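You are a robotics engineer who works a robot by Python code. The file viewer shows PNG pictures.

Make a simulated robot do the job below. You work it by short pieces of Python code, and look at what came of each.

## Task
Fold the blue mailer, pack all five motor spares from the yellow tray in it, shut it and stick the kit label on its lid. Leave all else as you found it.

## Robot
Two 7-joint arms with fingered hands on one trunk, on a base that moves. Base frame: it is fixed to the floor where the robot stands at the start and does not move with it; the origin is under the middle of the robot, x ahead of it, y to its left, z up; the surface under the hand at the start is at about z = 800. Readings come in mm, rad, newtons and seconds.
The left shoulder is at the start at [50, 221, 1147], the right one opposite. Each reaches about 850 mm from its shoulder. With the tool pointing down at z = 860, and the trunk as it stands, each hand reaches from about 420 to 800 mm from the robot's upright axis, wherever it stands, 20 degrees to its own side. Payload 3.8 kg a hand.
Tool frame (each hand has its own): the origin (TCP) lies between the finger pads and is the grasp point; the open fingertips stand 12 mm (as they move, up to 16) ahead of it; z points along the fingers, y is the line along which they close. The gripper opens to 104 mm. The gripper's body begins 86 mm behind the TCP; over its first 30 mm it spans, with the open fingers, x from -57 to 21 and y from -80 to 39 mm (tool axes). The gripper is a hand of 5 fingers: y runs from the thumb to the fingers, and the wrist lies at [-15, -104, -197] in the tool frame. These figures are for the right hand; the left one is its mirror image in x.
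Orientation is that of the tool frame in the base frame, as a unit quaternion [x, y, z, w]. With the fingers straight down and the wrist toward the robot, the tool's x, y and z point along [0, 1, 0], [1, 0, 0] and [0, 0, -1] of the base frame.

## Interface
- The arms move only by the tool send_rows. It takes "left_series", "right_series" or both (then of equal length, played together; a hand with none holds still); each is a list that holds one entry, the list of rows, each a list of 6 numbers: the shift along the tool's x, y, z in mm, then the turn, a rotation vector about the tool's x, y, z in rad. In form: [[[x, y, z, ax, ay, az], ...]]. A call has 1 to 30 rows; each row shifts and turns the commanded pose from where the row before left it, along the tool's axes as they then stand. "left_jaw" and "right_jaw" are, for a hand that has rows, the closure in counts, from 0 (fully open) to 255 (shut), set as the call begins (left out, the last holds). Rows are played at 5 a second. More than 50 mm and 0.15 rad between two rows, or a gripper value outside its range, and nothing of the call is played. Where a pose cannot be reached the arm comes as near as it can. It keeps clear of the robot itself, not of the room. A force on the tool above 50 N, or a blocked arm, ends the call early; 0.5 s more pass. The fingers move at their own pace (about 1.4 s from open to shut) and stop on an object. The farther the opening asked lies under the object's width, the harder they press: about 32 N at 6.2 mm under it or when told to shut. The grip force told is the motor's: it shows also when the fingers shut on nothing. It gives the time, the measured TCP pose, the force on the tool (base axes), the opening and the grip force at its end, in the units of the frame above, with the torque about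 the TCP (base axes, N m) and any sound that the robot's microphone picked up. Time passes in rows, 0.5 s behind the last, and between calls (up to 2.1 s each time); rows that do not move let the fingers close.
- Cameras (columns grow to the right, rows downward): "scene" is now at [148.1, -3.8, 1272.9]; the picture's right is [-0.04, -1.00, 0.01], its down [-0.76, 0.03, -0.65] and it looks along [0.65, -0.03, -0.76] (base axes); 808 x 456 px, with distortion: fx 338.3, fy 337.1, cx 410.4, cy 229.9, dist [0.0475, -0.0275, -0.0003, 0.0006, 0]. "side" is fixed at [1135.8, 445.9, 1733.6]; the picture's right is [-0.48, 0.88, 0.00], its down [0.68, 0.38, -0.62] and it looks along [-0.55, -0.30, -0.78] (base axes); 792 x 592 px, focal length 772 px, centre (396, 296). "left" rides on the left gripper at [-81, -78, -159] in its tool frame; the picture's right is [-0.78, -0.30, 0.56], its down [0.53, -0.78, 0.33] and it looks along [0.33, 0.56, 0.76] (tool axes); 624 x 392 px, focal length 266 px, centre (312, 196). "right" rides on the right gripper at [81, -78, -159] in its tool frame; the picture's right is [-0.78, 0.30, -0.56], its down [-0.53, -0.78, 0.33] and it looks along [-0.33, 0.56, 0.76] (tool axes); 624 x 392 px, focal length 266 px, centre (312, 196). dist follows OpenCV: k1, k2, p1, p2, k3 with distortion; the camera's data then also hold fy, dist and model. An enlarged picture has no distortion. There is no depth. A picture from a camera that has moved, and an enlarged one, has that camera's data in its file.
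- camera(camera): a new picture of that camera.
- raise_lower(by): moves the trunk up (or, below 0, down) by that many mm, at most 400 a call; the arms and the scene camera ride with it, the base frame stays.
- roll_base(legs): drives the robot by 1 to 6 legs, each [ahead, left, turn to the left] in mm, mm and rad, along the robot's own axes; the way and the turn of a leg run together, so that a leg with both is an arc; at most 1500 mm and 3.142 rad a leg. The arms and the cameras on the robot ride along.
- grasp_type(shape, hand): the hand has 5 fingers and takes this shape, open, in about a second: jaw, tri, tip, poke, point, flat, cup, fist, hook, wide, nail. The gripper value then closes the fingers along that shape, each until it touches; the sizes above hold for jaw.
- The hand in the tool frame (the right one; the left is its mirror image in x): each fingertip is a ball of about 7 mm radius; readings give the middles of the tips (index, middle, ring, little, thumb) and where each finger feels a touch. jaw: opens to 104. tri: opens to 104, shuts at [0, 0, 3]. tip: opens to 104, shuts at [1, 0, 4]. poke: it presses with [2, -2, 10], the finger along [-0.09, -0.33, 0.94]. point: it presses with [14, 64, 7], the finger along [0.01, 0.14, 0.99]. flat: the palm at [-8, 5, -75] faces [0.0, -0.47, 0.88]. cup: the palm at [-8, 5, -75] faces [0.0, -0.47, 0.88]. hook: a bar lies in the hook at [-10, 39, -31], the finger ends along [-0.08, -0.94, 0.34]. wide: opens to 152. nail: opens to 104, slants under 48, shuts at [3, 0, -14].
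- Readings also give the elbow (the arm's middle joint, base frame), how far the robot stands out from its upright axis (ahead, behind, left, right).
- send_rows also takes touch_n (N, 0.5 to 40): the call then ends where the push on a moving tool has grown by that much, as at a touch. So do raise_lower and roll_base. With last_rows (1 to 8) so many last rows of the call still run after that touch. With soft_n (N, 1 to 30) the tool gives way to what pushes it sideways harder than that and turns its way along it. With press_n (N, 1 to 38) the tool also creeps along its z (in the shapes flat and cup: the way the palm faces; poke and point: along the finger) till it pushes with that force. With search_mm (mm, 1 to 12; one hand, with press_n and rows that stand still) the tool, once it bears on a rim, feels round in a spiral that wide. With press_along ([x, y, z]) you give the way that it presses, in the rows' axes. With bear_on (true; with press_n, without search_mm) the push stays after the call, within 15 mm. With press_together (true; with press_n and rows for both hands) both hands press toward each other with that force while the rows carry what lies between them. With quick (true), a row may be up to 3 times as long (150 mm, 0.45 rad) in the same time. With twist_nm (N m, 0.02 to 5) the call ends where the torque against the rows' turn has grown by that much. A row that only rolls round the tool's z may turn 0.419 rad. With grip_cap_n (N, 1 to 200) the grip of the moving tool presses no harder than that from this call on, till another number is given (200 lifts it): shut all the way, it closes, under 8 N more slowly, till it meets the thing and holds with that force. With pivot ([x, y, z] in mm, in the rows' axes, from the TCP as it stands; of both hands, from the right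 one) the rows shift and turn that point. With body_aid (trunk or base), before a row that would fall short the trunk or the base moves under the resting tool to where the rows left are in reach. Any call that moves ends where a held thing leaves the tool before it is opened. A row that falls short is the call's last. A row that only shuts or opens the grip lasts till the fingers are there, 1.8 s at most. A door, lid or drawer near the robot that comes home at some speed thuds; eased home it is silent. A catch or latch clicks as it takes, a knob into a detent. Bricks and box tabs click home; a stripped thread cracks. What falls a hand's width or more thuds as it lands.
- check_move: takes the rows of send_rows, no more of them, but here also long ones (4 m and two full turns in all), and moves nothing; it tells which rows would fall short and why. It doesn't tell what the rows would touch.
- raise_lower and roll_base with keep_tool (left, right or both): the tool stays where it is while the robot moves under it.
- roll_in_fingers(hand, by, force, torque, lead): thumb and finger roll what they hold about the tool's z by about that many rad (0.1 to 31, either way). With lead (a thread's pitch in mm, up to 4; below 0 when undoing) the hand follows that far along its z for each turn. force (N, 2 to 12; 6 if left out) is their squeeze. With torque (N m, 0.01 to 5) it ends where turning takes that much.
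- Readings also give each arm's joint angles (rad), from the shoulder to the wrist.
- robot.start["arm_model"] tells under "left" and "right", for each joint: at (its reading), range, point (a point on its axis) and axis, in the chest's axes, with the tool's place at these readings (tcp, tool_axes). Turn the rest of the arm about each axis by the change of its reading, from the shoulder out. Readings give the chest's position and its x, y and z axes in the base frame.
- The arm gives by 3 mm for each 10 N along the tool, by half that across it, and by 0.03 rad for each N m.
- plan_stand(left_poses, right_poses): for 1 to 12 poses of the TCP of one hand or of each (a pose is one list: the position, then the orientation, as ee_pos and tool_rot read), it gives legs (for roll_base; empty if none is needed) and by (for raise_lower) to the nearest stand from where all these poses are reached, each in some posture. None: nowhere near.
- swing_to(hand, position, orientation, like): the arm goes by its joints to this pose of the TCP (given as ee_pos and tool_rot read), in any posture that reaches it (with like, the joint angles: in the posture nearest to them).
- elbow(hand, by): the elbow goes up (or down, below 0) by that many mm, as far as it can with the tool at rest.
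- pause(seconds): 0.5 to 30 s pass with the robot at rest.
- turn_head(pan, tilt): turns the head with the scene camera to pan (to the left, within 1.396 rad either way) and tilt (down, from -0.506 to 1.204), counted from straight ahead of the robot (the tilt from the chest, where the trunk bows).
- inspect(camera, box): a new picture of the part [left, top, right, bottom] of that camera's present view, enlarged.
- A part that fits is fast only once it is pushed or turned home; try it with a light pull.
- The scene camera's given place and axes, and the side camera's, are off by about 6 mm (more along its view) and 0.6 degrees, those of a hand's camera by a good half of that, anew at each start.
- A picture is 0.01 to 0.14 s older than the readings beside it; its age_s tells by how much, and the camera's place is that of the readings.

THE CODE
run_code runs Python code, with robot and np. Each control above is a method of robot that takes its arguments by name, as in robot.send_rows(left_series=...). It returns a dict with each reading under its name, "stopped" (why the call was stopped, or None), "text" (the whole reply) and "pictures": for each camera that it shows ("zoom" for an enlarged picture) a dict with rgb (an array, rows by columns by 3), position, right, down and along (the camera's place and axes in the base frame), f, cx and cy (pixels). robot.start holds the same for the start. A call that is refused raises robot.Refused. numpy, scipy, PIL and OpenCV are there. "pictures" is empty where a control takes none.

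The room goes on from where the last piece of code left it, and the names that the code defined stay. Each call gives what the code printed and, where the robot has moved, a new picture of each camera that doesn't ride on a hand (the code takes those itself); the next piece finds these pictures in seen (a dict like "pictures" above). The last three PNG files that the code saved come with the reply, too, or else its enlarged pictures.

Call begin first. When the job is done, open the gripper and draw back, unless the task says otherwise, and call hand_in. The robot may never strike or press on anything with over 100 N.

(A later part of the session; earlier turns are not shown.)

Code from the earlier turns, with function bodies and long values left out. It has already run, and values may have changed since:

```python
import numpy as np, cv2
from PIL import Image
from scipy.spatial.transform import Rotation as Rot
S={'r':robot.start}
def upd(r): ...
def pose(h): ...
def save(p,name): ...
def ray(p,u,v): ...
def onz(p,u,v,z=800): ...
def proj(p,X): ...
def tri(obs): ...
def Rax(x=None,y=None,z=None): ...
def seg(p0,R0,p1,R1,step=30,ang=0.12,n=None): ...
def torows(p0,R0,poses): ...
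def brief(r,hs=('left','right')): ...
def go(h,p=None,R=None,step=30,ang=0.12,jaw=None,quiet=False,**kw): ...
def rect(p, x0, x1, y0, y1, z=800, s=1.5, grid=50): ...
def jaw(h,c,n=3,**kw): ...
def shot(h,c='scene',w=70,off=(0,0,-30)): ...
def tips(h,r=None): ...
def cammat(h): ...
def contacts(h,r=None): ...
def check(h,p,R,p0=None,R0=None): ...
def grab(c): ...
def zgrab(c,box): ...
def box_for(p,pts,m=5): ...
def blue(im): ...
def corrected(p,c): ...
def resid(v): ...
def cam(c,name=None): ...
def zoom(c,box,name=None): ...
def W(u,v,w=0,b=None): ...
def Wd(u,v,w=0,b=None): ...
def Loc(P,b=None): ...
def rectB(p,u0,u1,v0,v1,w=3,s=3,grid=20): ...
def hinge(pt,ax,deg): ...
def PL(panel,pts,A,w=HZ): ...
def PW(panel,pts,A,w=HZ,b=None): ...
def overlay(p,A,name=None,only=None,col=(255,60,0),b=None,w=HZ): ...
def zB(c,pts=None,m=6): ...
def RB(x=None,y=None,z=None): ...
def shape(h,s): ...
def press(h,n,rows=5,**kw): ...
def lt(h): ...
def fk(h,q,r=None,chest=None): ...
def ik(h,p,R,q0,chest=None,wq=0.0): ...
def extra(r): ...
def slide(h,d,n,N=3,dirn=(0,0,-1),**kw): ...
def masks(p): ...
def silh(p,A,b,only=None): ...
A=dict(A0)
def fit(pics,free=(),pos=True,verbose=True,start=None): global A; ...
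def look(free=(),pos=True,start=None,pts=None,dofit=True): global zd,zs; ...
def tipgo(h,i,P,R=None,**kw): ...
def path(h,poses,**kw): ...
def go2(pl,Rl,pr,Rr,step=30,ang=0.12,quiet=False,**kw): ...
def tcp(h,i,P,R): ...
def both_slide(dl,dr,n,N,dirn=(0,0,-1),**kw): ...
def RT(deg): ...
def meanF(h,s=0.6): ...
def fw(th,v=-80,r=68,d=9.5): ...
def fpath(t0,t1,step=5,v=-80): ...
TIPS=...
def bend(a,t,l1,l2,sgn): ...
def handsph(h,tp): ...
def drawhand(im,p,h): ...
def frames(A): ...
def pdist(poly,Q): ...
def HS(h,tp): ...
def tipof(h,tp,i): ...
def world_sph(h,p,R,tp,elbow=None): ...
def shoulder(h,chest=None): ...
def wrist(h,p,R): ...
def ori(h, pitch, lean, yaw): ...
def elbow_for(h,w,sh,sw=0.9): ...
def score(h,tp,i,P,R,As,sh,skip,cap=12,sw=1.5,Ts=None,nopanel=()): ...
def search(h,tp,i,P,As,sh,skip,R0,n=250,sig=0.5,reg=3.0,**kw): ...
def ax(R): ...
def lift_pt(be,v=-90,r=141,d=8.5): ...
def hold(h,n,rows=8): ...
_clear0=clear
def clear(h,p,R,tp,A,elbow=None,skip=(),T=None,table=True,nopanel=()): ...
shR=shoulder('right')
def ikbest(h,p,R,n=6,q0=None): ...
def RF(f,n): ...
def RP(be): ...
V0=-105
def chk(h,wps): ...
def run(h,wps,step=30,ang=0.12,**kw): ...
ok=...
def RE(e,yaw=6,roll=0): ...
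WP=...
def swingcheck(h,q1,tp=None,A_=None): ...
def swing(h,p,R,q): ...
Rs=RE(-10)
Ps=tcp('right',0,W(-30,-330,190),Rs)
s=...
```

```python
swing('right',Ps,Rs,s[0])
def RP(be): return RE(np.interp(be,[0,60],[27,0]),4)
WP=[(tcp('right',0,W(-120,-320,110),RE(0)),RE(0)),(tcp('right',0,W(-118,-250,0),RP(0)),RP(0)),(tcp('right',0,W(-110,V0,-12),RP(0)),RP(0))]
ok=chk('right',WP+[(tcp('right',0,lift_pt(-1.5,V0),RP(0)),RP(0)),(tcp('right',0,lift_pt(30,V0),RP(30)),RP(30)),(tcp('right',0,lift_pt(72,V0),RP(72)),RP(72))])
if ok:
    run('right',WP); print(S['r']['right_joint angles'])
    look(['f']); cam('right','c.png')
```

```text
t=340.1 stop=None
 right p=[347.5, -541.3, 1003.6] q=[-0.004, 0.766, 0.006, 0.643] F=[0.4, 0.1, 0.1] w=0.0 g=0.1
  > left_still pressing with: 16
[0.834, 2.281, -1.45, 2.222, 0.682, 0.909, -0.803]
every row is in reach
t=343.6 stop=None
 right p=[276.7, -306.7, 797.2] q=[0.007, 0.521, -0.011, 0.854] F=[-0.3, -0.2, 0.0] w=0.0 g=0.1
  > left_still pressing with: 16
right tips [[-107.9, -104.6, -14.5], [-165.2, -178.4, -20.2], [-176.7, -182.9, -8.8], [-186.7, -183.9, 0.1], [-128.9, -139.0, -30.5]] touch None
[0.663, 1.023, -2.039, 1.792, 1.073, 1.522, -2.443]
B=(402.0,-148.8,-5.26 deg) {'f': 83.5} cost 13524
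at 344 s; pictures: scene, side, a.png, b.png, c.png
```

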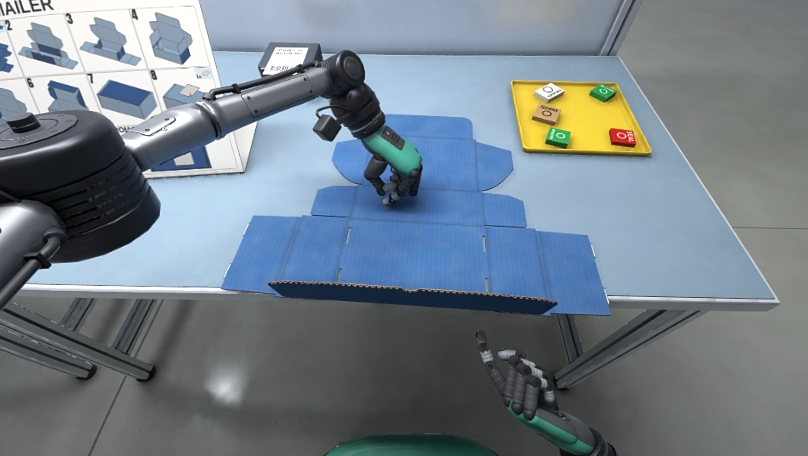

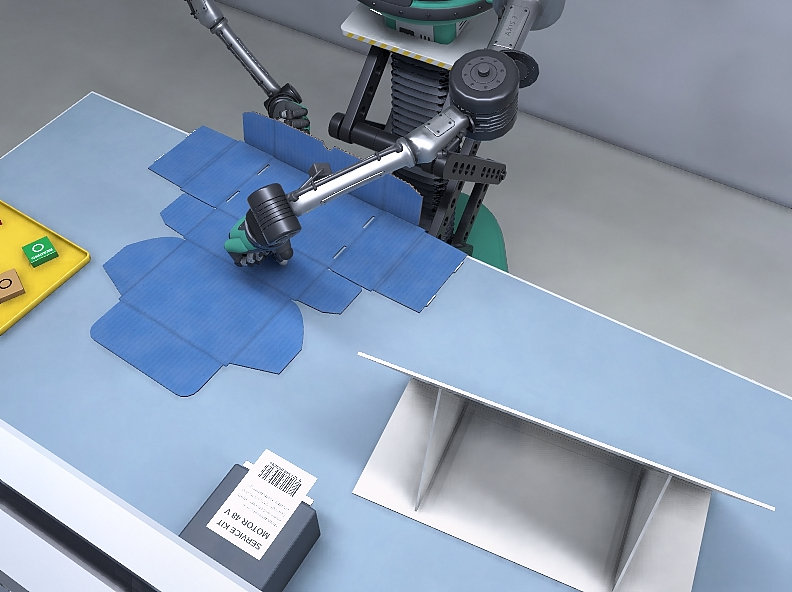

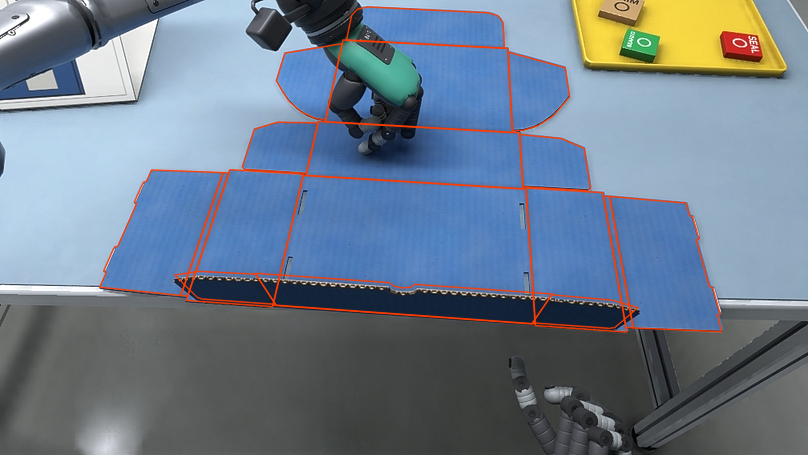

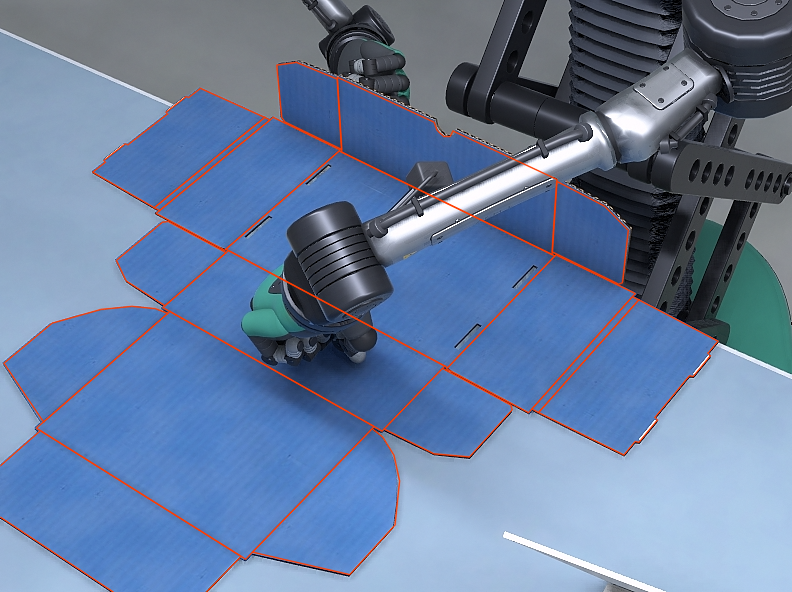

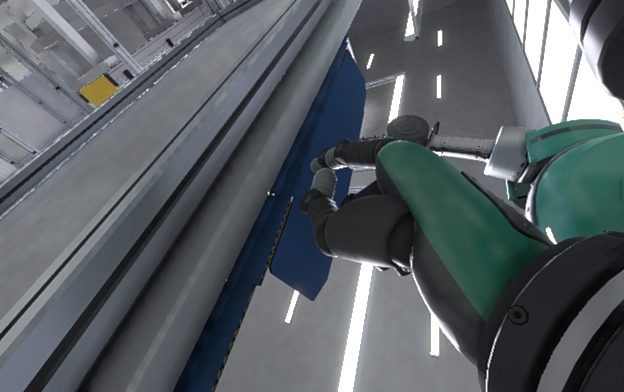

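```python
lt('left');print(S['r']['left_wrist_force'],S['r']['left_fingertips'])
tipgo('right',0,lift_pt(-2,V0),RP(0),touch_n=3,step=6);lt('right')
def lpath(b0,b1):
    return [(tcp('right',0,lift_pt(b,V0),RP(b)),RP(b)) for b in np.linspace(b0,b1,max(2,int(abs(b1-b0)/3)+1))[1:]]
path('right',lpath(-2,15));print(meanF('right'))
path('right',lpath(15,35));print(meanF('right'));lt('left')
A.update(b=35,beta=35);look(dofit=False)
```

```text
left tips [[110.4, 54.9, 11.0], [131.1, 41.9, 50.6], [148.3, 42.3, 57.2], [161.0, 41.2, 61.5], [115.4, 43.7, 48.8]] touch [[114.5, 56.6, 3.0], None, None, None, None]
[-1.3, -3.8, 16.2] [[-5.1, -10.1, -2.5], [9.3, -3.9, -46.3], [24.9, -7.0, -55.6], [36.6, -7.9, -62.1], [-5.9, -3.6, -41.7]]
t=345.8 stop=None
 right p=[319.4, -311.6, 801.4] q=[0.005, 0.524, -0.01, 0.852] F=[0.4, -0.5, 0.0] w=0.0 g=0.0
  > left_still pressing with: 16
right tips [[-64.8, -105.8, -10.5], [-121.8, -179.8, -15.6], [-133.2, -184.4, -4.1], [-143.1, -185.3, 4.9], [-85.7, -140.3, -26.3]] touch None
t=347.3 stop=None
 right p=[323.4, -312.4, 841.6] q=[0.005, 0.573, -0.01, 0.82] F=[0.0, 0.4, -1.8] w=0.0 g=0.0
  > left_still pressing with: 16
right tips [[-62.9, -106.9, 27.4], [-119.4, -180.3, 31.2], [-129.3, -184.8, 44.0], [-138.1, -185.7, 54.0], [-84.7, -141.0, 16.0]] touch [[-62.1, -105.8, 32.7], None, None, None, None]
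[ 0.57  0.27 -2.49]
t=349.6 stop=None
 right p=[344.3, -312.0, 888.6] q=[0.004, 0.634, -0.009, 0.773] F=[-1.7, -0.8, -2.1] w=0.0 g=0.2
  > left_still pressing with: 16
right tips [[-43.5, -105.9, 75.8], [-99.5, -178.2, 87.0], [-107.3, -182.6, 101.2], [-114.5, -183.3, 112.5], [-67.7, -139.0, 66.2]] touch [[-40.0, -103.6, 79.6], None, None, None, None]
[-0.82  0.   -2.03]
left tips [[112.2, 55.8, 12.2], [132.1, 43.3, 52.5], [149.3, 43.7, 59.2], [161.9, 42.6, 63.5], [116.4, 45.1, 50.7]] touch [[115.1, 57.0, 3.8], None, None, None, None]
at 350 s; pictures: scene, side, a.png, b.png
```

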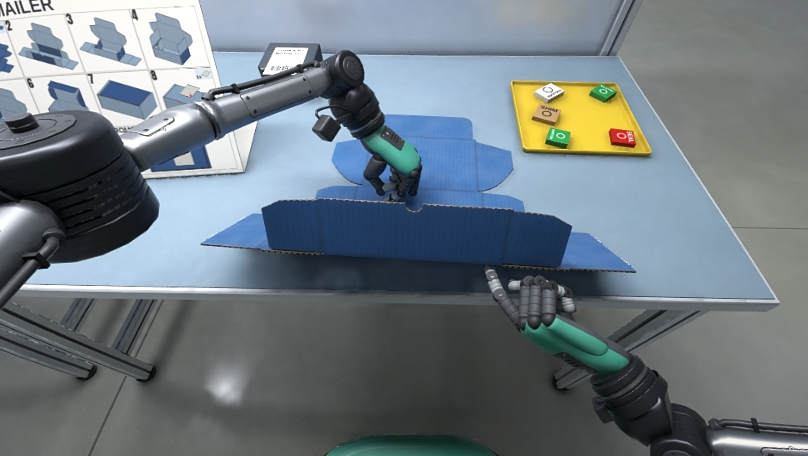

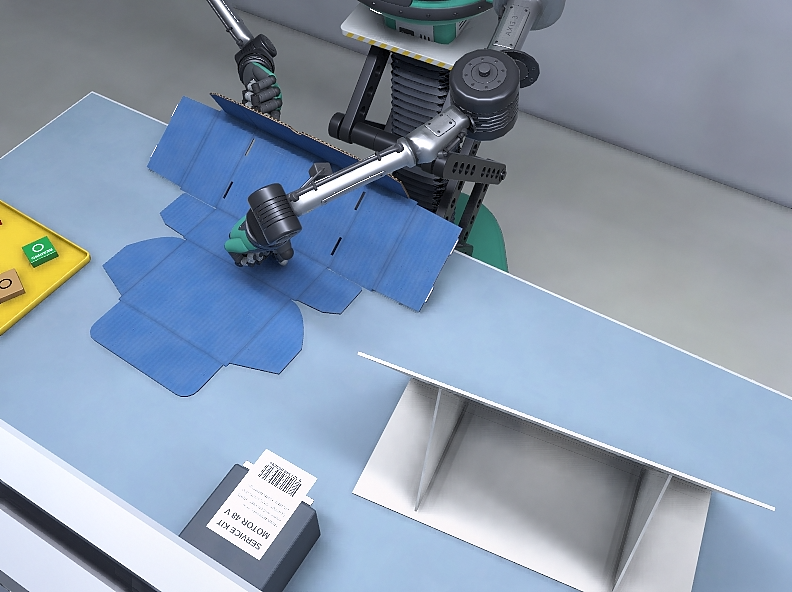

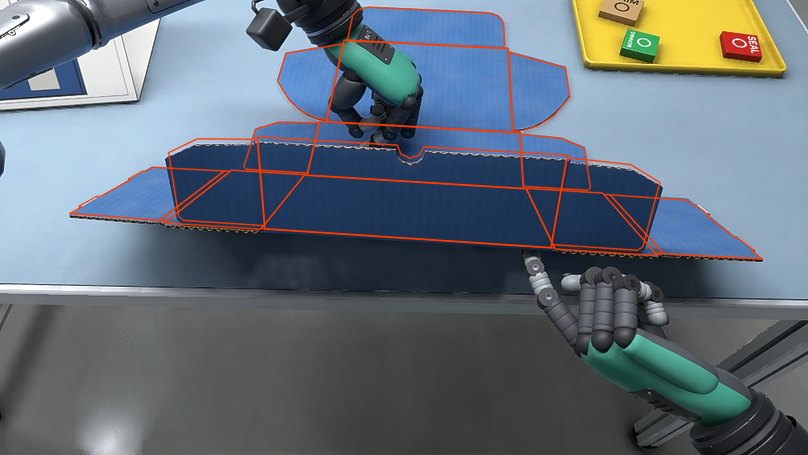

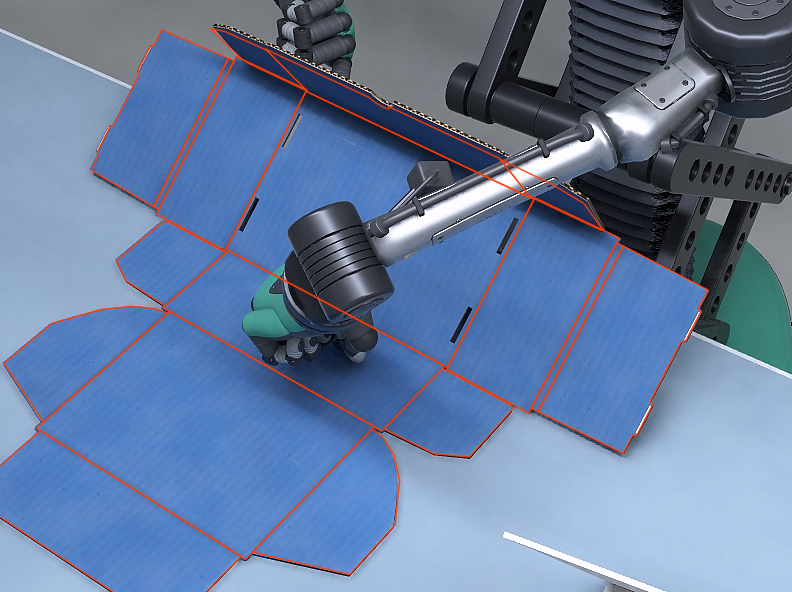

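```python
def cnow(h,a,skip=()):
    p,R=pose(h);return _clear0(h,p,R,S['r'][h+'_fingertips'],a,np.array(S['r'][h+'_elbow']),skip,table=False,nopanel=('b','lid','ebl','ebr'))
for be in range(40,90,4): print(be,cnow('left',dict(f=81,b=be,beta=be)))
print(Loc(pose('left')[0]+pose('left')[1].apply([-81,-78,-159])))
```

```text
40 (26.1, 'base', 'f0')
44 (26.1, 'base', 'f0')
48 (26.1, 'base', 'f0')
52 (14.4, 'f', 'cam')
56 (1.6, 'f', 'cam')
60 (-10.8, 'f', 'cam')
64 (-15.6, 'f', 'cam')
68 (-8.8, 'f', 'cam')
72 (-2.7, 'f', 'cam')
76 (2.6, 'f', 'cam')
80 (-1.2, 'f', 'wrist')
84 (-12.5, 'f', 'wrist')
88 (-22.6, 'f', 'wrist')
[ 71.18152718 111.29017078 186.7705859 ]
at 350 s; pictures: none, as the robot has not moved
```

```python
tpL=S['r']['left_fingertips'];P0=tips('left')[0];Rnow=pose('left')[1]
As=[dict(f=81,b=be,beta=be) for be in(40,56,60,64,68,72,78)]
R,b=search('left',tpL,0,P0,As,shoulder('left'),['t0','f0'],Rnow,n=120,sig=0.15,reg=10)
print(b,ax(R),np.degrees((R*Rnow.inv()).as_rotvec()),wrist('left',P0-R.apply(tpL[0]),R))
chk('left',[(P0-R.apply(tpL[0]),R)])
```

```text
(np.float64(-10.593055853102134), (-7.2, 'f', 'cam'), 588, 77) x[0.98, 0.02, -0.18] y[-0.05, -0.94, -0.34] z[-0.18, 0.34, -0.92] [13.7139915  -1.64210853  4.1012971 ] [ 578.44019357  -86.71747694 1020.72829332]
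every row is in reach
at 350 s; pictures: scene, side
```

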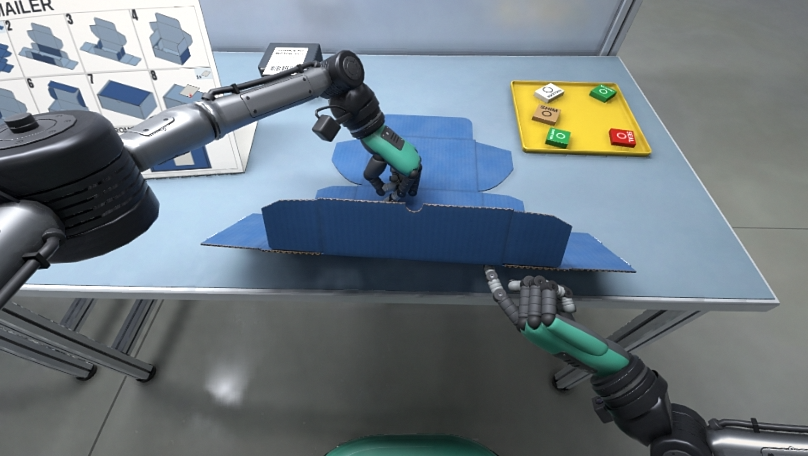

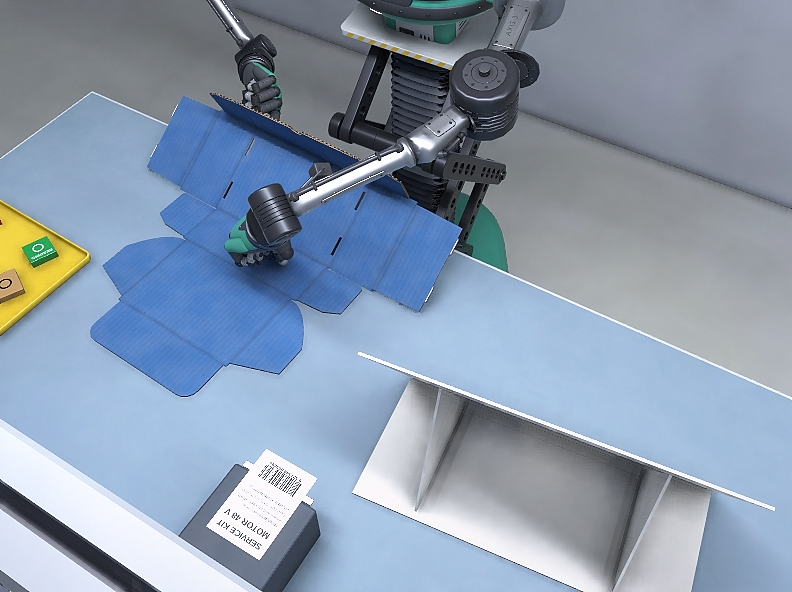

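```python
path('right',lpath(35,58));print(meanF('right',2),S['r']['left_wrist_force'])
A.update(b=58,beta=58);look(dofit=False);Image.open('b.png').save('c.png')
path('right',lpath(58,14))
p,R=pose('right');go('right',p+Wd(-45,0,0),quiet=True)
A.update(b=26,beta=26);look(dofit=False)
```

```text
t=352.0 stop=None
 right p=[385.0, -313.6, 930.7] q=[0.008, 0.703, -0.008, 0.711] F=[-0.9, 0.2, -2.3] w=0.0 g=0.0
  > left_still pressing with: 16
right tips [[-6.1, -103.1, 116.6], [-58.1, -175.8, 139.8], [-63.2, -180.0, 155.2], [-68.2, -180.7, 167.6], [-30.7, -136.9, 113.1]] touch [[-1.2, -99.3, 120.3], None, None, None, None]
[-1.16  0.51 -1.53] [0.3, -2.3, 15.1]
t=357.4 stop=None
 right p=[324.3, -309.8, 839.6] q=[0.006, 0.568, -0.008, 0.823] F=[0.4, 0.2, -0.6] w=96.1 g=0.1
  > left_still pressing with: 16
right tips [[-62.8, -104.9, 27.7], [-118.6, -177.7, 28.5], [-128.6, -182.3, 41.2], [-137.6, -183.2, 51.1], [-83.9, -138.2, 13.9]] touch None
at 358 s; pictures: scene, side, c.png, a.png, b.png
```

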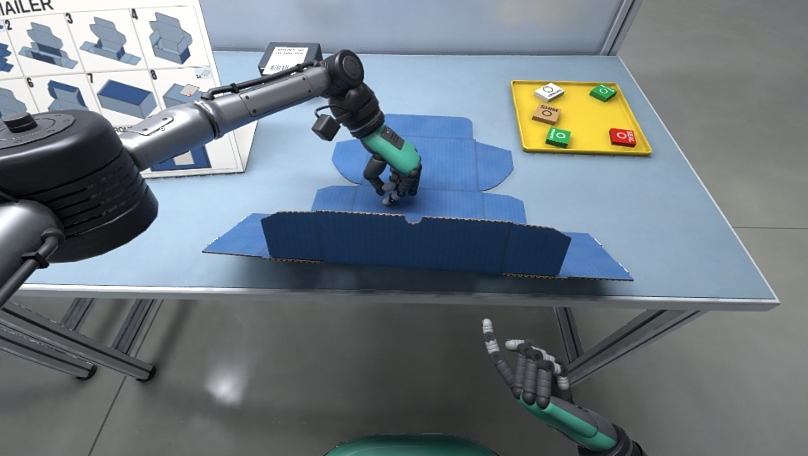

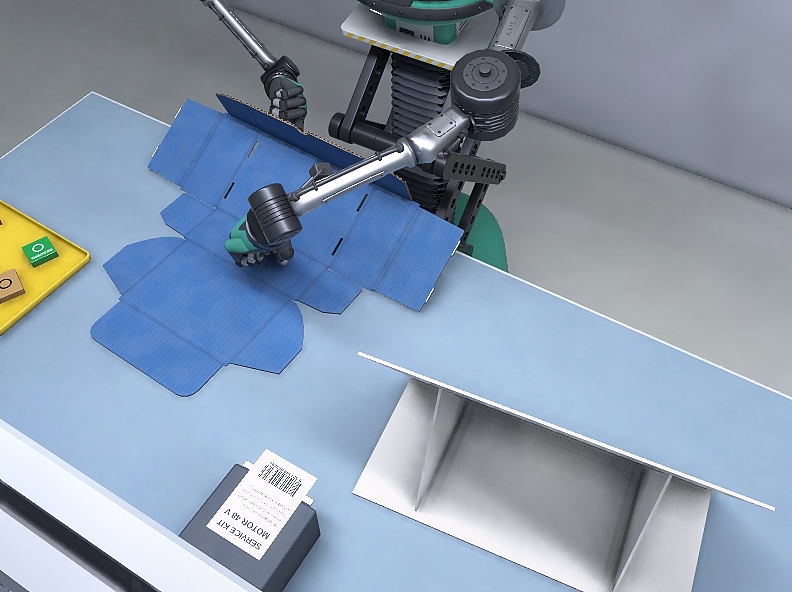

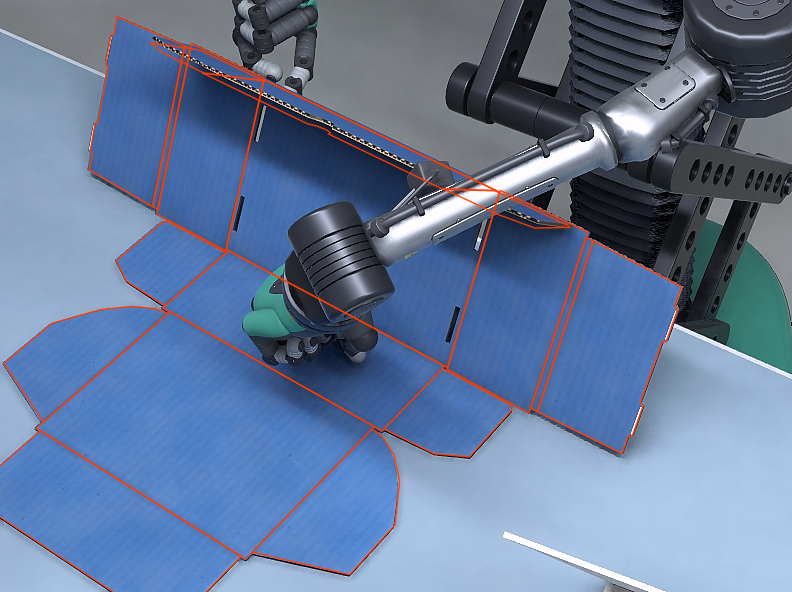

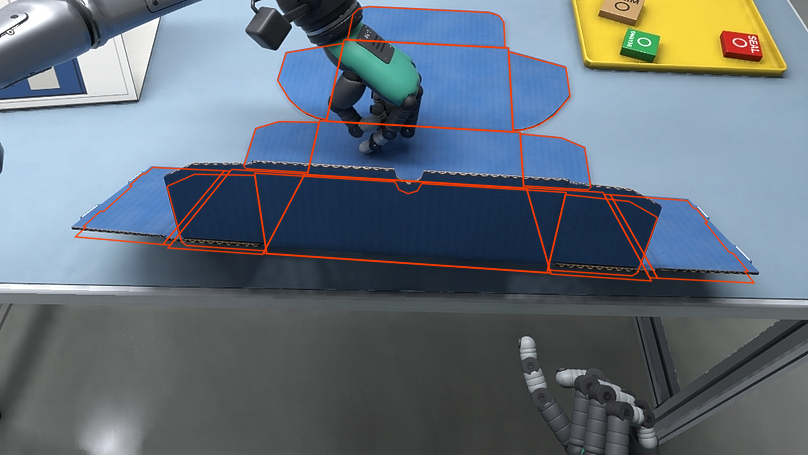

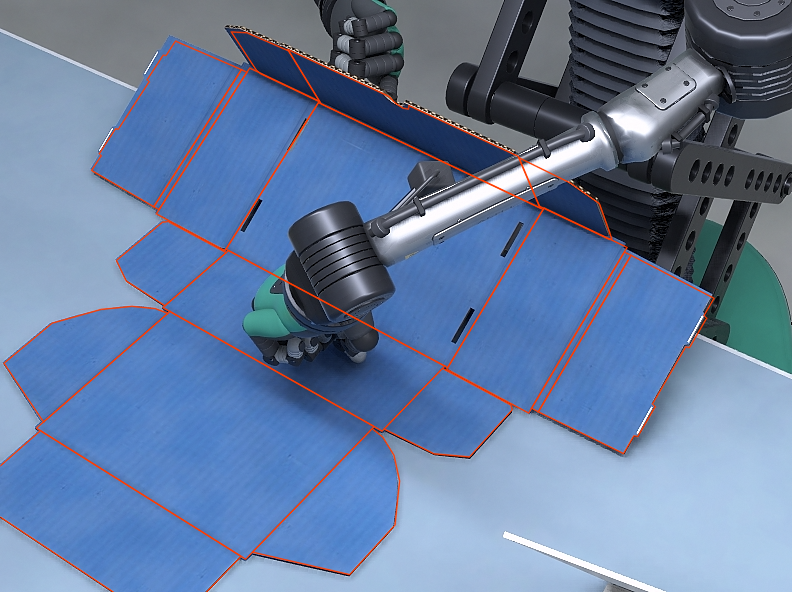

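```python
shL=shoulder('left');shR=shoulder('right')
TIPS['pokeL']=[[5,-10,-2.5],[-9,-4,-46],[-25,-7,-55],[-37,-8,-62],[6,-4,-42]]
TIPS['tip']=[[1,57,3],[-9,-3,-45],[-25,-7,-53],[-38,-8,-58],[3,-57,3]]
fin=[dict(f=81,b=118,lid=5),dict(f=81,b=100,lid=14,dr=15)]
for tp,i,v0 in(('pokeL',0,60),('jaw',0,-14),('tip',0,-14)):
  for u0 in(0,-10,-20):
    print(tp,u0,[(lean,score('left',tp,i,W(u0,v0,10),ori('left',10 if tp=='pokeL' else 0,lean,0),fin,shL,['t0','t4','t1'] if tp!='pokeL' else ['t0'])[1]) for lean in(15,22,30)])
# right hand under the dust flap
def dfp(th,lid=0,d=0,r=172,v=-167): return PW('dr',[(76.5+r,v)],dict(b=th,lid=lid,dr=d),w=-8)[0]
for tp,i in(('point',0),('nail',4)):
    for th,lid,d in((28,0,0),(56,13,15),(80,13,15),(100,13,15)):
        a=np.radians(th+lid);nin=np.array([-np.sin(a),0,np.cos(a)]);dd=np.radians(d)
        vv=np.array([0,1,0])*np.cos(dd)-nin*np.sin(dd);nn=nin*np.cos(dd)+np.array([0,1,0])*np.sin(dd)
        if tp=='point': R0=RB(y=-nn,z=vv)
        else: t=np.radians(38);R0=RB(y=np.cos(t)*vv+np.sin(t)*nn,z=np.sin(t)*vv-np.cos(t)*nn)
        print(tp,th,score('right',tp,i,dfp(th,lid,d),R0,[dict(f=81,b=th,lid=lid,dr=d)],shR,['t%d'%i]),ax(R0))
```

```text
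pokeL 0 [(15, (-42.6, 'dl', 'wrist')), (22, (-25.7, 'dl', 'wrist')), (30, (-4.5, 'dl', 'wrist'))]
pokeL -10 [(15, (-35.1, 'dl', 'wrist')), (22, (-17.3, 'dl', 'wrist')), (30, (3.9, 'dl', 'wrist'))]
pokeL -20 [(15, (-26.7, 'dl', 'wrist')), (22, (-8.9, 'dl', 'wrist')), (30, (3.9, 'f', 'th'))]
jaw 0 [(15, (-39.5, 'lid', 'wrist')), (22, (-30.5, 'dl', 'wrist')), (30, (-6.3, 'dl', 'wrist'))]
jaw -10 [(15, (-42.2, 'dl', 'wrist')), (22, (-21.7, 'dl', 'wrist')), (30, (2.9, 'dl', 'wrist'))]
jaw -20 [(15, (-33.6, 'dl', 'wrist')), (22, (-12.3, 'dl', 'wrist')), (30, (6.7, 'f', 'th'))]
tip 0 [(15, (-40.1, 'dl', 'wrist')), (22, (-25.6, 'dl', 'wrist')), (30, (-1.4, 'dl', 'wrist'))]
tip -10 [(15, (-37.5, 'dl', 'wrist')), (22, (-16.8, 'dl', 'wrist')), (30, (7.7, 'dl', 'wrist'))]
tip -20 [(15, (-28.8, 'dl', 'wrist')), (22, (-7.5, 'dl', 'wrist')), (30, (2.0, 'f', 'th'))]
point 28 (2.7, (2.7, 'dr', 'f0'), 516, 47) x[0.88, 0.0, 0.47] y[0.47, 0.0, -0.88] z[-0.0, 1.0, 0.0]
point 56 (2.7, (2.7, 'dr', 'f0'), 335, 10) x[0.36, -0.0, 0.93] y[0.9, -0.26, -0.35] z[0.24, 0.97, -0.09]
point 80 (2.7, (2.7, 'dr', 'f0'), 319, 39) x[-0.05, 0.0, 1.0] y[0.96, -0.26, 0.05] z[0.26, 0.97, 0.01]
point 100 (2.7, (2.7, 'dr', 'f0'), 358, 65) x[-0.39, -0.0, 0.92] y[0.89, -0.26, 0.38] z[0.24, 0.97, 0.1]
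nail 28 (np.float64(5.307759932936153), (6.6, 'dr', 'th'), 589, 76) x[-0.88, 0.0, -0.47] y[-0.29, 0.79, 0.54] z[0.37, 0.62, -0.7]
nail 56 (6.6, (6.6, 'dr', 'th'), 403, 31) x[-0.36, -0.0, -0.93] y[-0.36, 0.92, 0.14] z[0.86, 0.39, -0.33]
nail 80 (6.6, (6.6, 'dr', 'th'), 342, 32) x[0.05, -0.0, -1.0] y[-0.39, 0.92, -0.02] z[0.92, 0.39, 0.05]
nail 100 (6.6, (6.6, 'dr', 'th'), 333, 43) x[0.39, -0.0, -0.92] y[-0.36, 0.92, -0.15] z[0.85, 0.39, 0.36]
at 358 s; pictures: none, as the robot has not moved
```

```python
p,R=pose('right');go('right',tcp('right',0,W(-125,-330,60),RE(10)),RE(10),quiet=True)
p,R=pose('left');go('left',p+[0,0,25],quiet=True)
lt('left')
look(dofit=False);Image.open('b.png').save('c.png')
R1=ori('left',0,-5,5)
for be in (29,20,10,0):
    P=PW('base',[(40,50)],dict(beta=be),w=10)[0]
    print(be,score('left','poke',0,P,R1,[dict(f=81,b=29,beta=be)],shoulder('left'),['t0']))
```

```text
left tips [[110.0, 50.4, 20.7], [130.6, 47.2, 66.8], [147.8, 47.6, 73.3], [160.5, 46.6, 77.6], [114.9, 49.0, 65.1]] touch None
29 (6.5, (6.5, 'base', 'f0'), 481, 56)
20 (7.1, (7.1, 'base', 'f0'), 479, 55)
10 (7.4, (7.4, 'base', 'f0'), 478, 55)
0 (7.4, (7.4, 'base', 'f0'), 477, 54)
at 361 s; pictures: scene, side, a.png, b.png, c.png
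```

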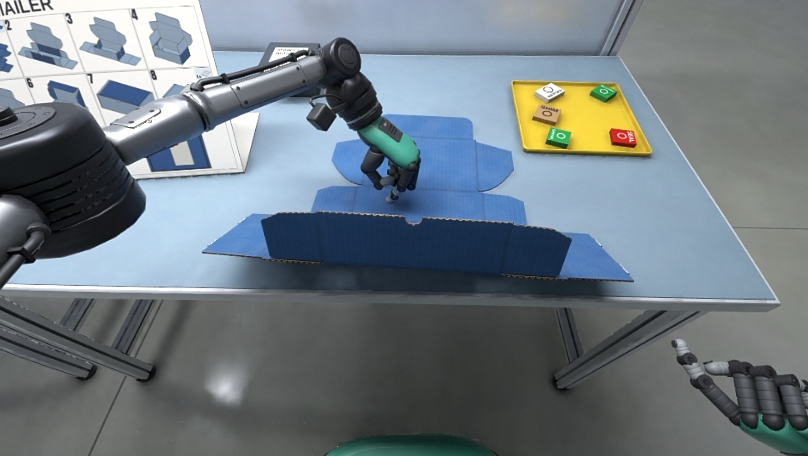

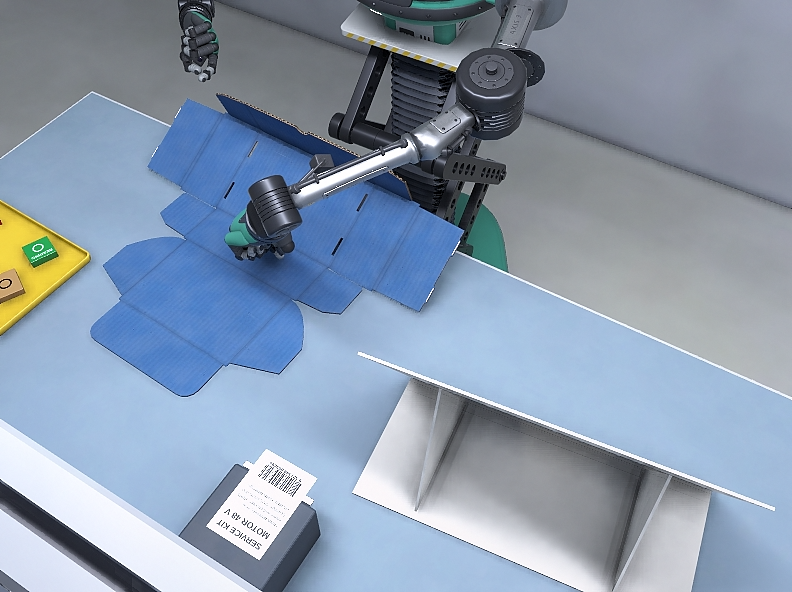

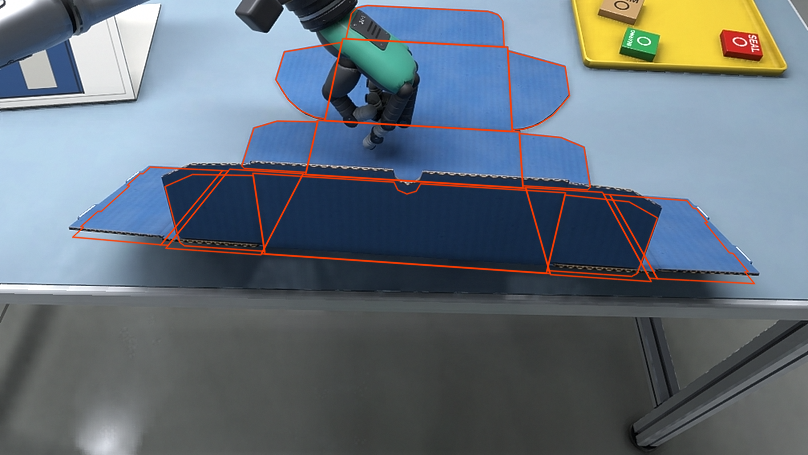

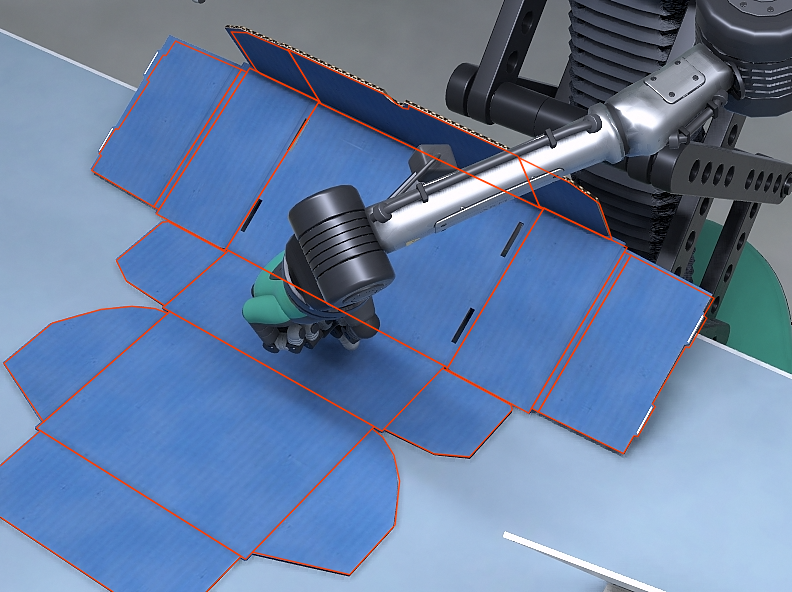

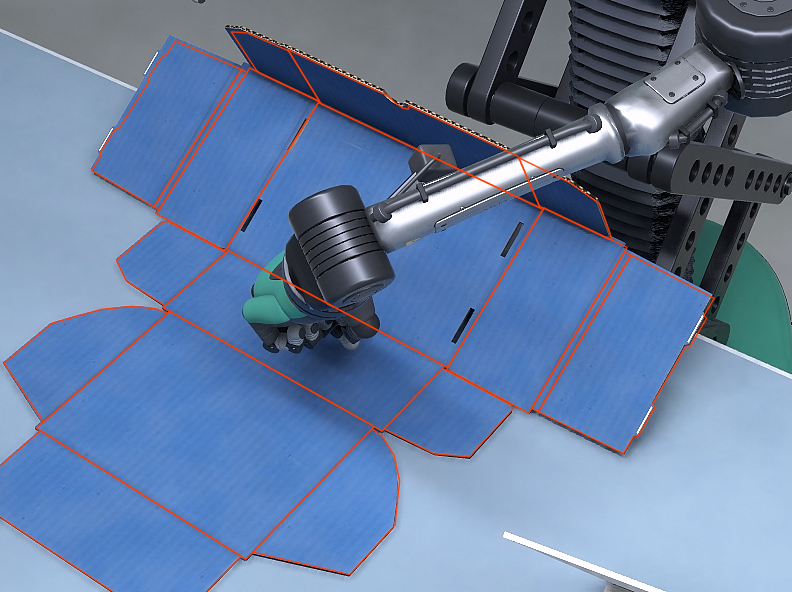

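```python
WP=[(tcp('left',0,PW('base',[(40,50)],dict(beta=29),w=22)[0],R1),R1)]
run('left',WP)
path('left',[(tcp('left',0,PW('base',[(40,50)],dict(beta=be),w=11)[0],R1),R1) for be in np.linspace(29,2,12)])
slide('left',[0,0,0],5,N=3)
A.update(beta=0,b=26)
look(['f','b','lid'])
```

```text
t=362.1 stop=None
 left p=[464.8, -105.6, 839.4] q=[0.999, -0.004, -0.044, 0.0] F=[-0.4, -0.6, -0.5] w=0.1 g=0.1
left tips [[55.9, 48.2, 36.9], [71.5, 53.7, 84.7], [87.6, 58.2, 92.6], [99.7, 60.1, 98.0], [56.1, 52.1, 81.5]] touch None
t=364.7 stop=None
 left p=[448.1, -100.6, 814.2] q=[0.999, -0.005, -0.046, -0.001] F=[0.7, -0.5, 0.2] w=0.1 g=0.1
left tips [[38.7, 54.3, 12.1], [54.6, 57.1, 59.5], [70.7, 61.5, 67.3], [82.9, 63.4, 72.7], [39.2, 55.5, 56.3]] touch None
t=366.5 stop=None
 left p=[449.5, -100.1, 812.3] q=[0.999, -0.005, -0.046, 0.0] F=[0.1, -0.1, 2.7] w=0.1 g=0.0
  > left_mean force: [-0.12, -0.34, 1.75]
  > right_mean force: [-0.07, 0.21, 0.0]
left tips [[40.6, 53.1, 9.4], [56.0, 57.8, 57.5], [72.1, 62.3, 65.4], [84.2, 64.2, 70.8], [40.5, 56.2, 54.4]] touch [[37.0, 49.3, 1.2], None, None, None, None]
B=(399.8,-148.2,-4.98 deg) {'f': 83.8, 'b': 27.0, 'lid': -2.0} cost 7800
at 366 s; pictures: scene, side, a.png, b.png
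```

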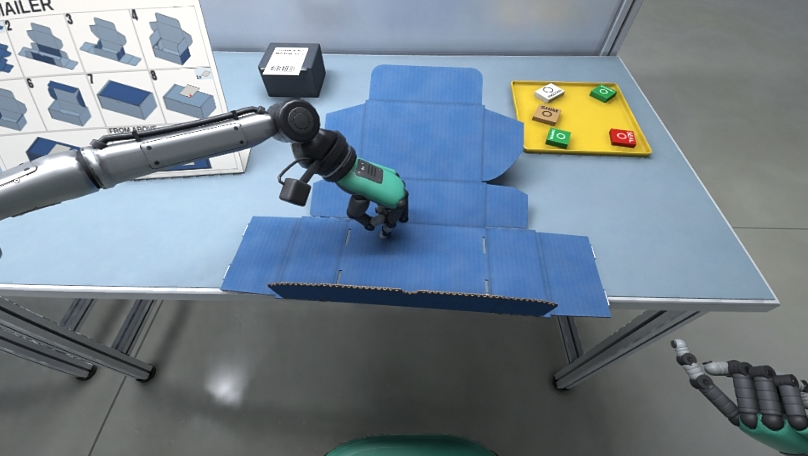

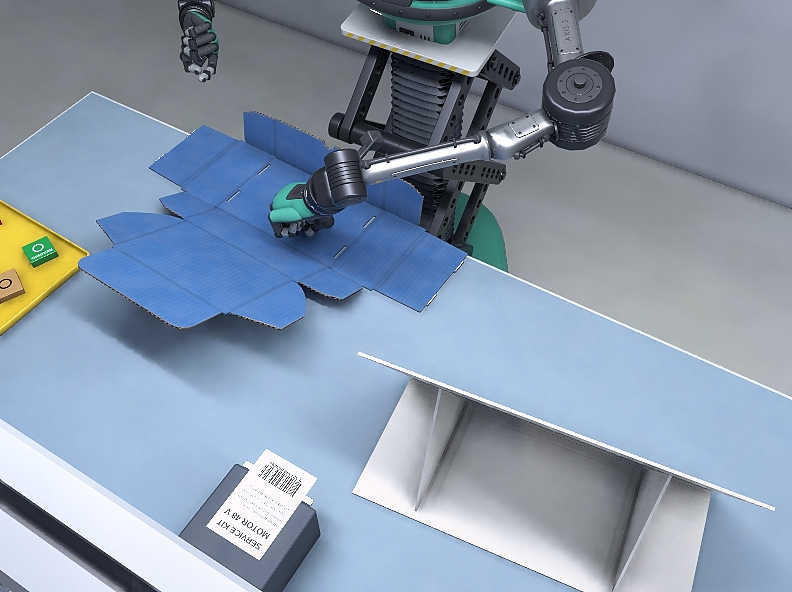

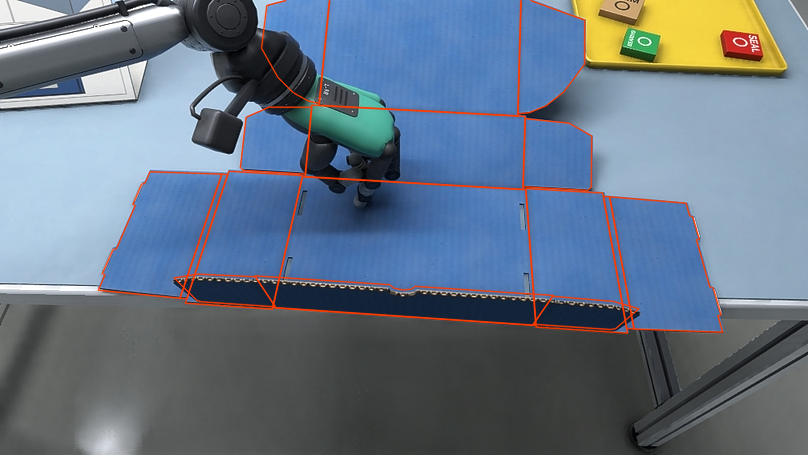

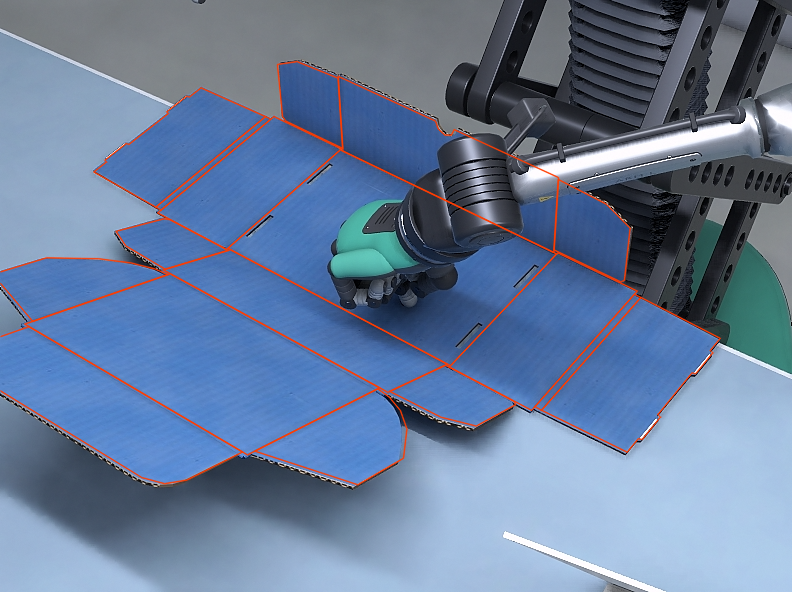

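```python
def RD(th,lid=0,d=0):
    a=np.radians(th+lid);nin=np.array([-np.sin(a),0,np.cos(a)]);dd=np.radians(d)
    vv=np.array([0,1,0])*np.cos(dd)-nin*np.sin(dd);nn=nin*np.cos(dd)+np.array([0,1,0])*np.sin(dd)
    return RB(y=-nn,z=vv)
def flex(th): 
    k=np.clip((th-27)/28,0,1); return 13*k,13*k
Ra=RB(y=[0.6,0.8,0],z=[0.3,0,-1]);Rb=RB(y=[0.9,0.2,-0.3],z=[-0.2,0.7,-0.7])
WP=[(tcp('right',0,W(-60,-330,170),RE(-30)),RE(-30)),(tcp('right',0,W(70,-300,190),Ra),Ra),(tcp('right',0,W(150,-260,160),Rb),Rb),(tcp('right',0,dfp(25,v=-215),RD(30)),RD(30))]
WP2=[(tcp('right',0,dfp(24),RD(30)),RD(30))]+[(tcp('right',0,dfp(th,*flex(th)),RD(th,*flex(th))),RD(th,*flex(th))) for th in(45,70,100)]
chk('right',WP+WP2)
def sweepclear(h,wps,tp,a,skip=()):
    p,R=pose(h);worst=(1e9,)
    for P,Q in wps:
        for pp,RR in seg(p,R,np.array(P,float),Q,20,0.15):
            c=_clear0(h,pp,RR,tp,a,elbow_for(h,wrist(h,pp,RR),shoulder(h),1.3),skip)
            if c[0]<worst[0]: worst=c+(Loc(pp).round().tolist(),)
        p,R=np.array(P,float),Q
    return worst
print(sweepclear('right',WP,'point',A))
```

```text
right hand would fall short: row 12, 13, 14, 15, 20 (row 12: joint 2, 7 at its end (1 is at the shoulder); short by 7.0 mm and 0.052 rad; another posture of the arm reaches the last pose; with body_aid the robot looks for a place from which the rows are in reach)
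(25.1, 'dr', 't0', [194.0, -215.0, 113.0])
at 366 s; pictures: scene, side
```

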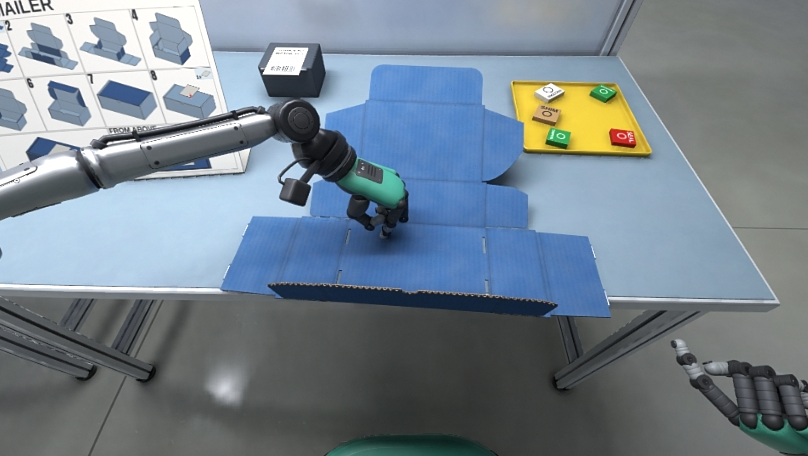

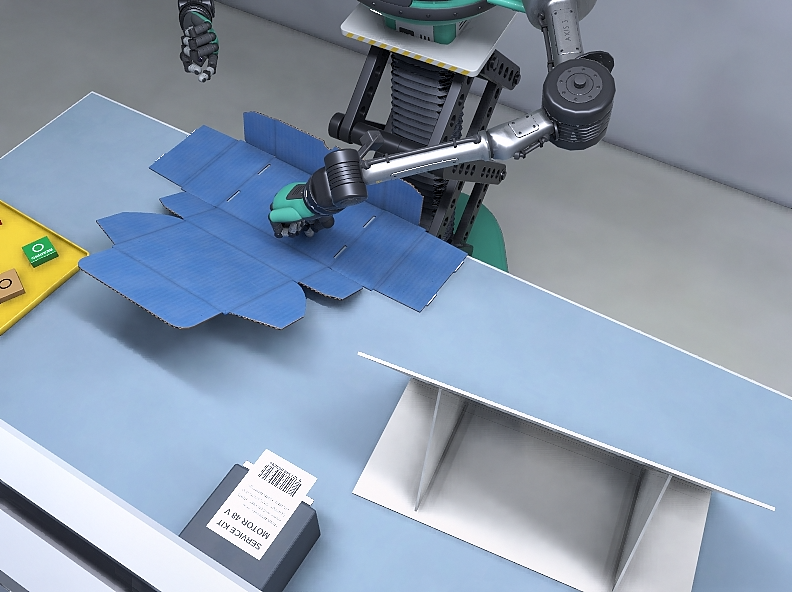

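```python
go('right',tcp('right',0,W(-60,-330,170),RE(-30)),RE(-30),quiet=True)
print(S['r']['right_joint angles'])
def chain(h,poses,q0):
    qs=[];q=np.array(q0,float);m=9;err=0
    for P,R in poses:
        s=ik(h,P,R,q,wq=3);q=s[0];qs.append(q);m=min(m,s[3]);err=max(err,s[1])
    return qs,m,err
Rpre=RD(45);Ppre=tcp('right',0,W(170,-270,190),Rpre)
seq=[(Ppre,Rpre),WP[-1]]+WP2
for q0 in([0.5,0.4,-0.3,1.5,0,-1.2,2],[0.5,0.4,-0.3,1.5,2.5,1.2,-1],[0.8,0.8,-1,1.5,-2,1,-1],[0.8,0.8,-1,1.5,1,-1,2],[1.2,0.8,-1.5,1.5,1,-1,2]):
    qs,m,err=chain('right',seq,q0);print(round(m,2),round(err,1),[q.round(2).tolist() for q in(qs[0],qs[2],qs[-1])],fk('right',qs[2])[2][3].round())
```

```text
[0.511, 2.473, -1.239, 2.285, 0.674, 0.906, -0.543]
0.26 0.0 [[0.3, 0.81, 0.26, 1.74, 1.75, -1.36, 1.33], [0.67, 0.7, -0.33, 1.37, 1.66, -1.19, 1.4], [-0.43, 0.02, 0.29, 2.11, 2.13, -0.92, -0.51]] [ 170. -540.  964.]
0.01 204.0 [[1.89, -0.34, 1.87, 1.75, 2.23, 2.0, -2.99], [1.82, -0.27, 2.21, 1.37, 2.13, 1.66, -2.95], [1.5, -0.39, 1.83, 1.67, 2.85, 2.0, -2.99]] [ 319. -304. 1163.]
0.26 0.0 [[0.23, 1.41, -0.14, 1.74, -0.73, 0.89, -2.11], [0.79, 0.87, -0.64, 1.37, -1.23, 1.02, -1.78], [0.21, 1.39, -1.04, 2.11, -2.05, -0.99, -2.1]] [ 172. -571. 1002.]
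0.26 0.0 [[0.27, 0.91, 0.2, 1.74, 1.85, -1.27, 1.3], [0.67, 0.7, -0.34, 1.37, 1.67, -1.18, 1.4], [-0.43, 0.02, 0.29, 2.11, 2.13, -0.92, -0.51]] [ 170. -542.  965.]
0.26 0.0 [[0.23, 1.03, 0.15, 1.74, 1.96, -1.16, 1.26], [0.67, 0.71, -0.35, 1.37, 1.68, -1.18, 1.4], [-0.43, 0.02, 0.29, 2.11, 2.13, -0.92, -0.51]] [ 170. -543.  966.]
at 369 s; pictures: scene, side
```

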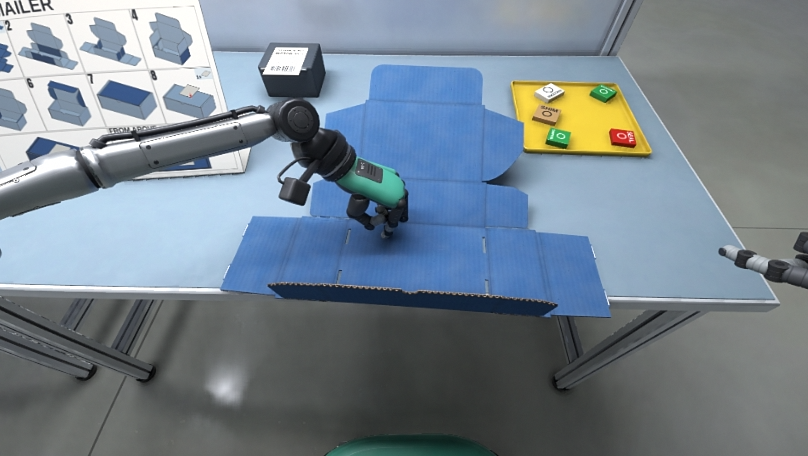

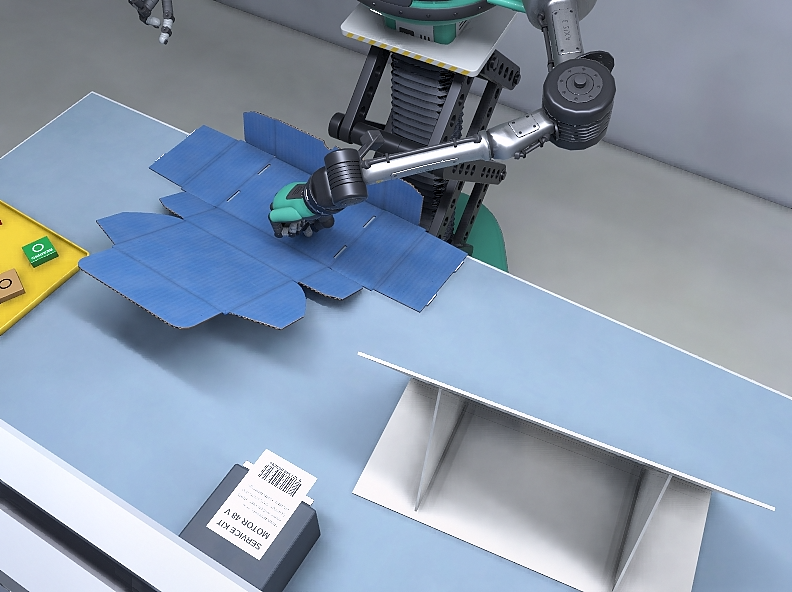

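```python
q1=np.array([0.23,1.03,0.15,1.74,1.96,-1.16,1.26]);q1=ik('right',Ppre,Rpre,q1)[0]
sc=swingcheck('right',q1)
for o in sc: print(o)
if min(o[1][0] for o in sc)>40:
    if swing('right',Ppre,Rpre,q1): chk('right',[WP[-1]]+WP2)
```

```text
([316.0, -534.0, 982.0], (165.9, 'ir', 't0'))
([369.0, -539.0, 966.0], (156.0, 'table', 't0'))
([417.0, -537.0, 955.0], (154.5, 'table', 't0'))
([457.0, -528.0, 948.0], (156.5, 'table', 'th'))
([488.0, -514.0, 945.0], (159.8, 'table', 'th'))
([510.0, -495.0, 946.0], (153.6, 'dr', 't0'))
([523.0, -475.0, 951.0], (145.2, 'dr', 't0'))
([527.0, -454.0, 962.0], (138.3, 'dr', 't0'))
([523.0, -437.0, 979.0], (133.9, 'dr', 't0'))
([512.0, -427.0, 1001.0], (135.3, 'dr', 't0'))
([493.0, -427.0, 1025.0], (147.0, 'dr', 't0'))
t=371.8 stop=None
 right p=[493.7, -426.7, 1025.0] q=[0.665, 0.241, 0.299, -0.641] F=[0.2, 0.2, 0.1] w=96.1 g=0.1
[0.201, 1.121, 0.106, 1.742, 2.054, -1.091, 1.232]
every row is in reach
at 372 s; pictures: scene, side
```

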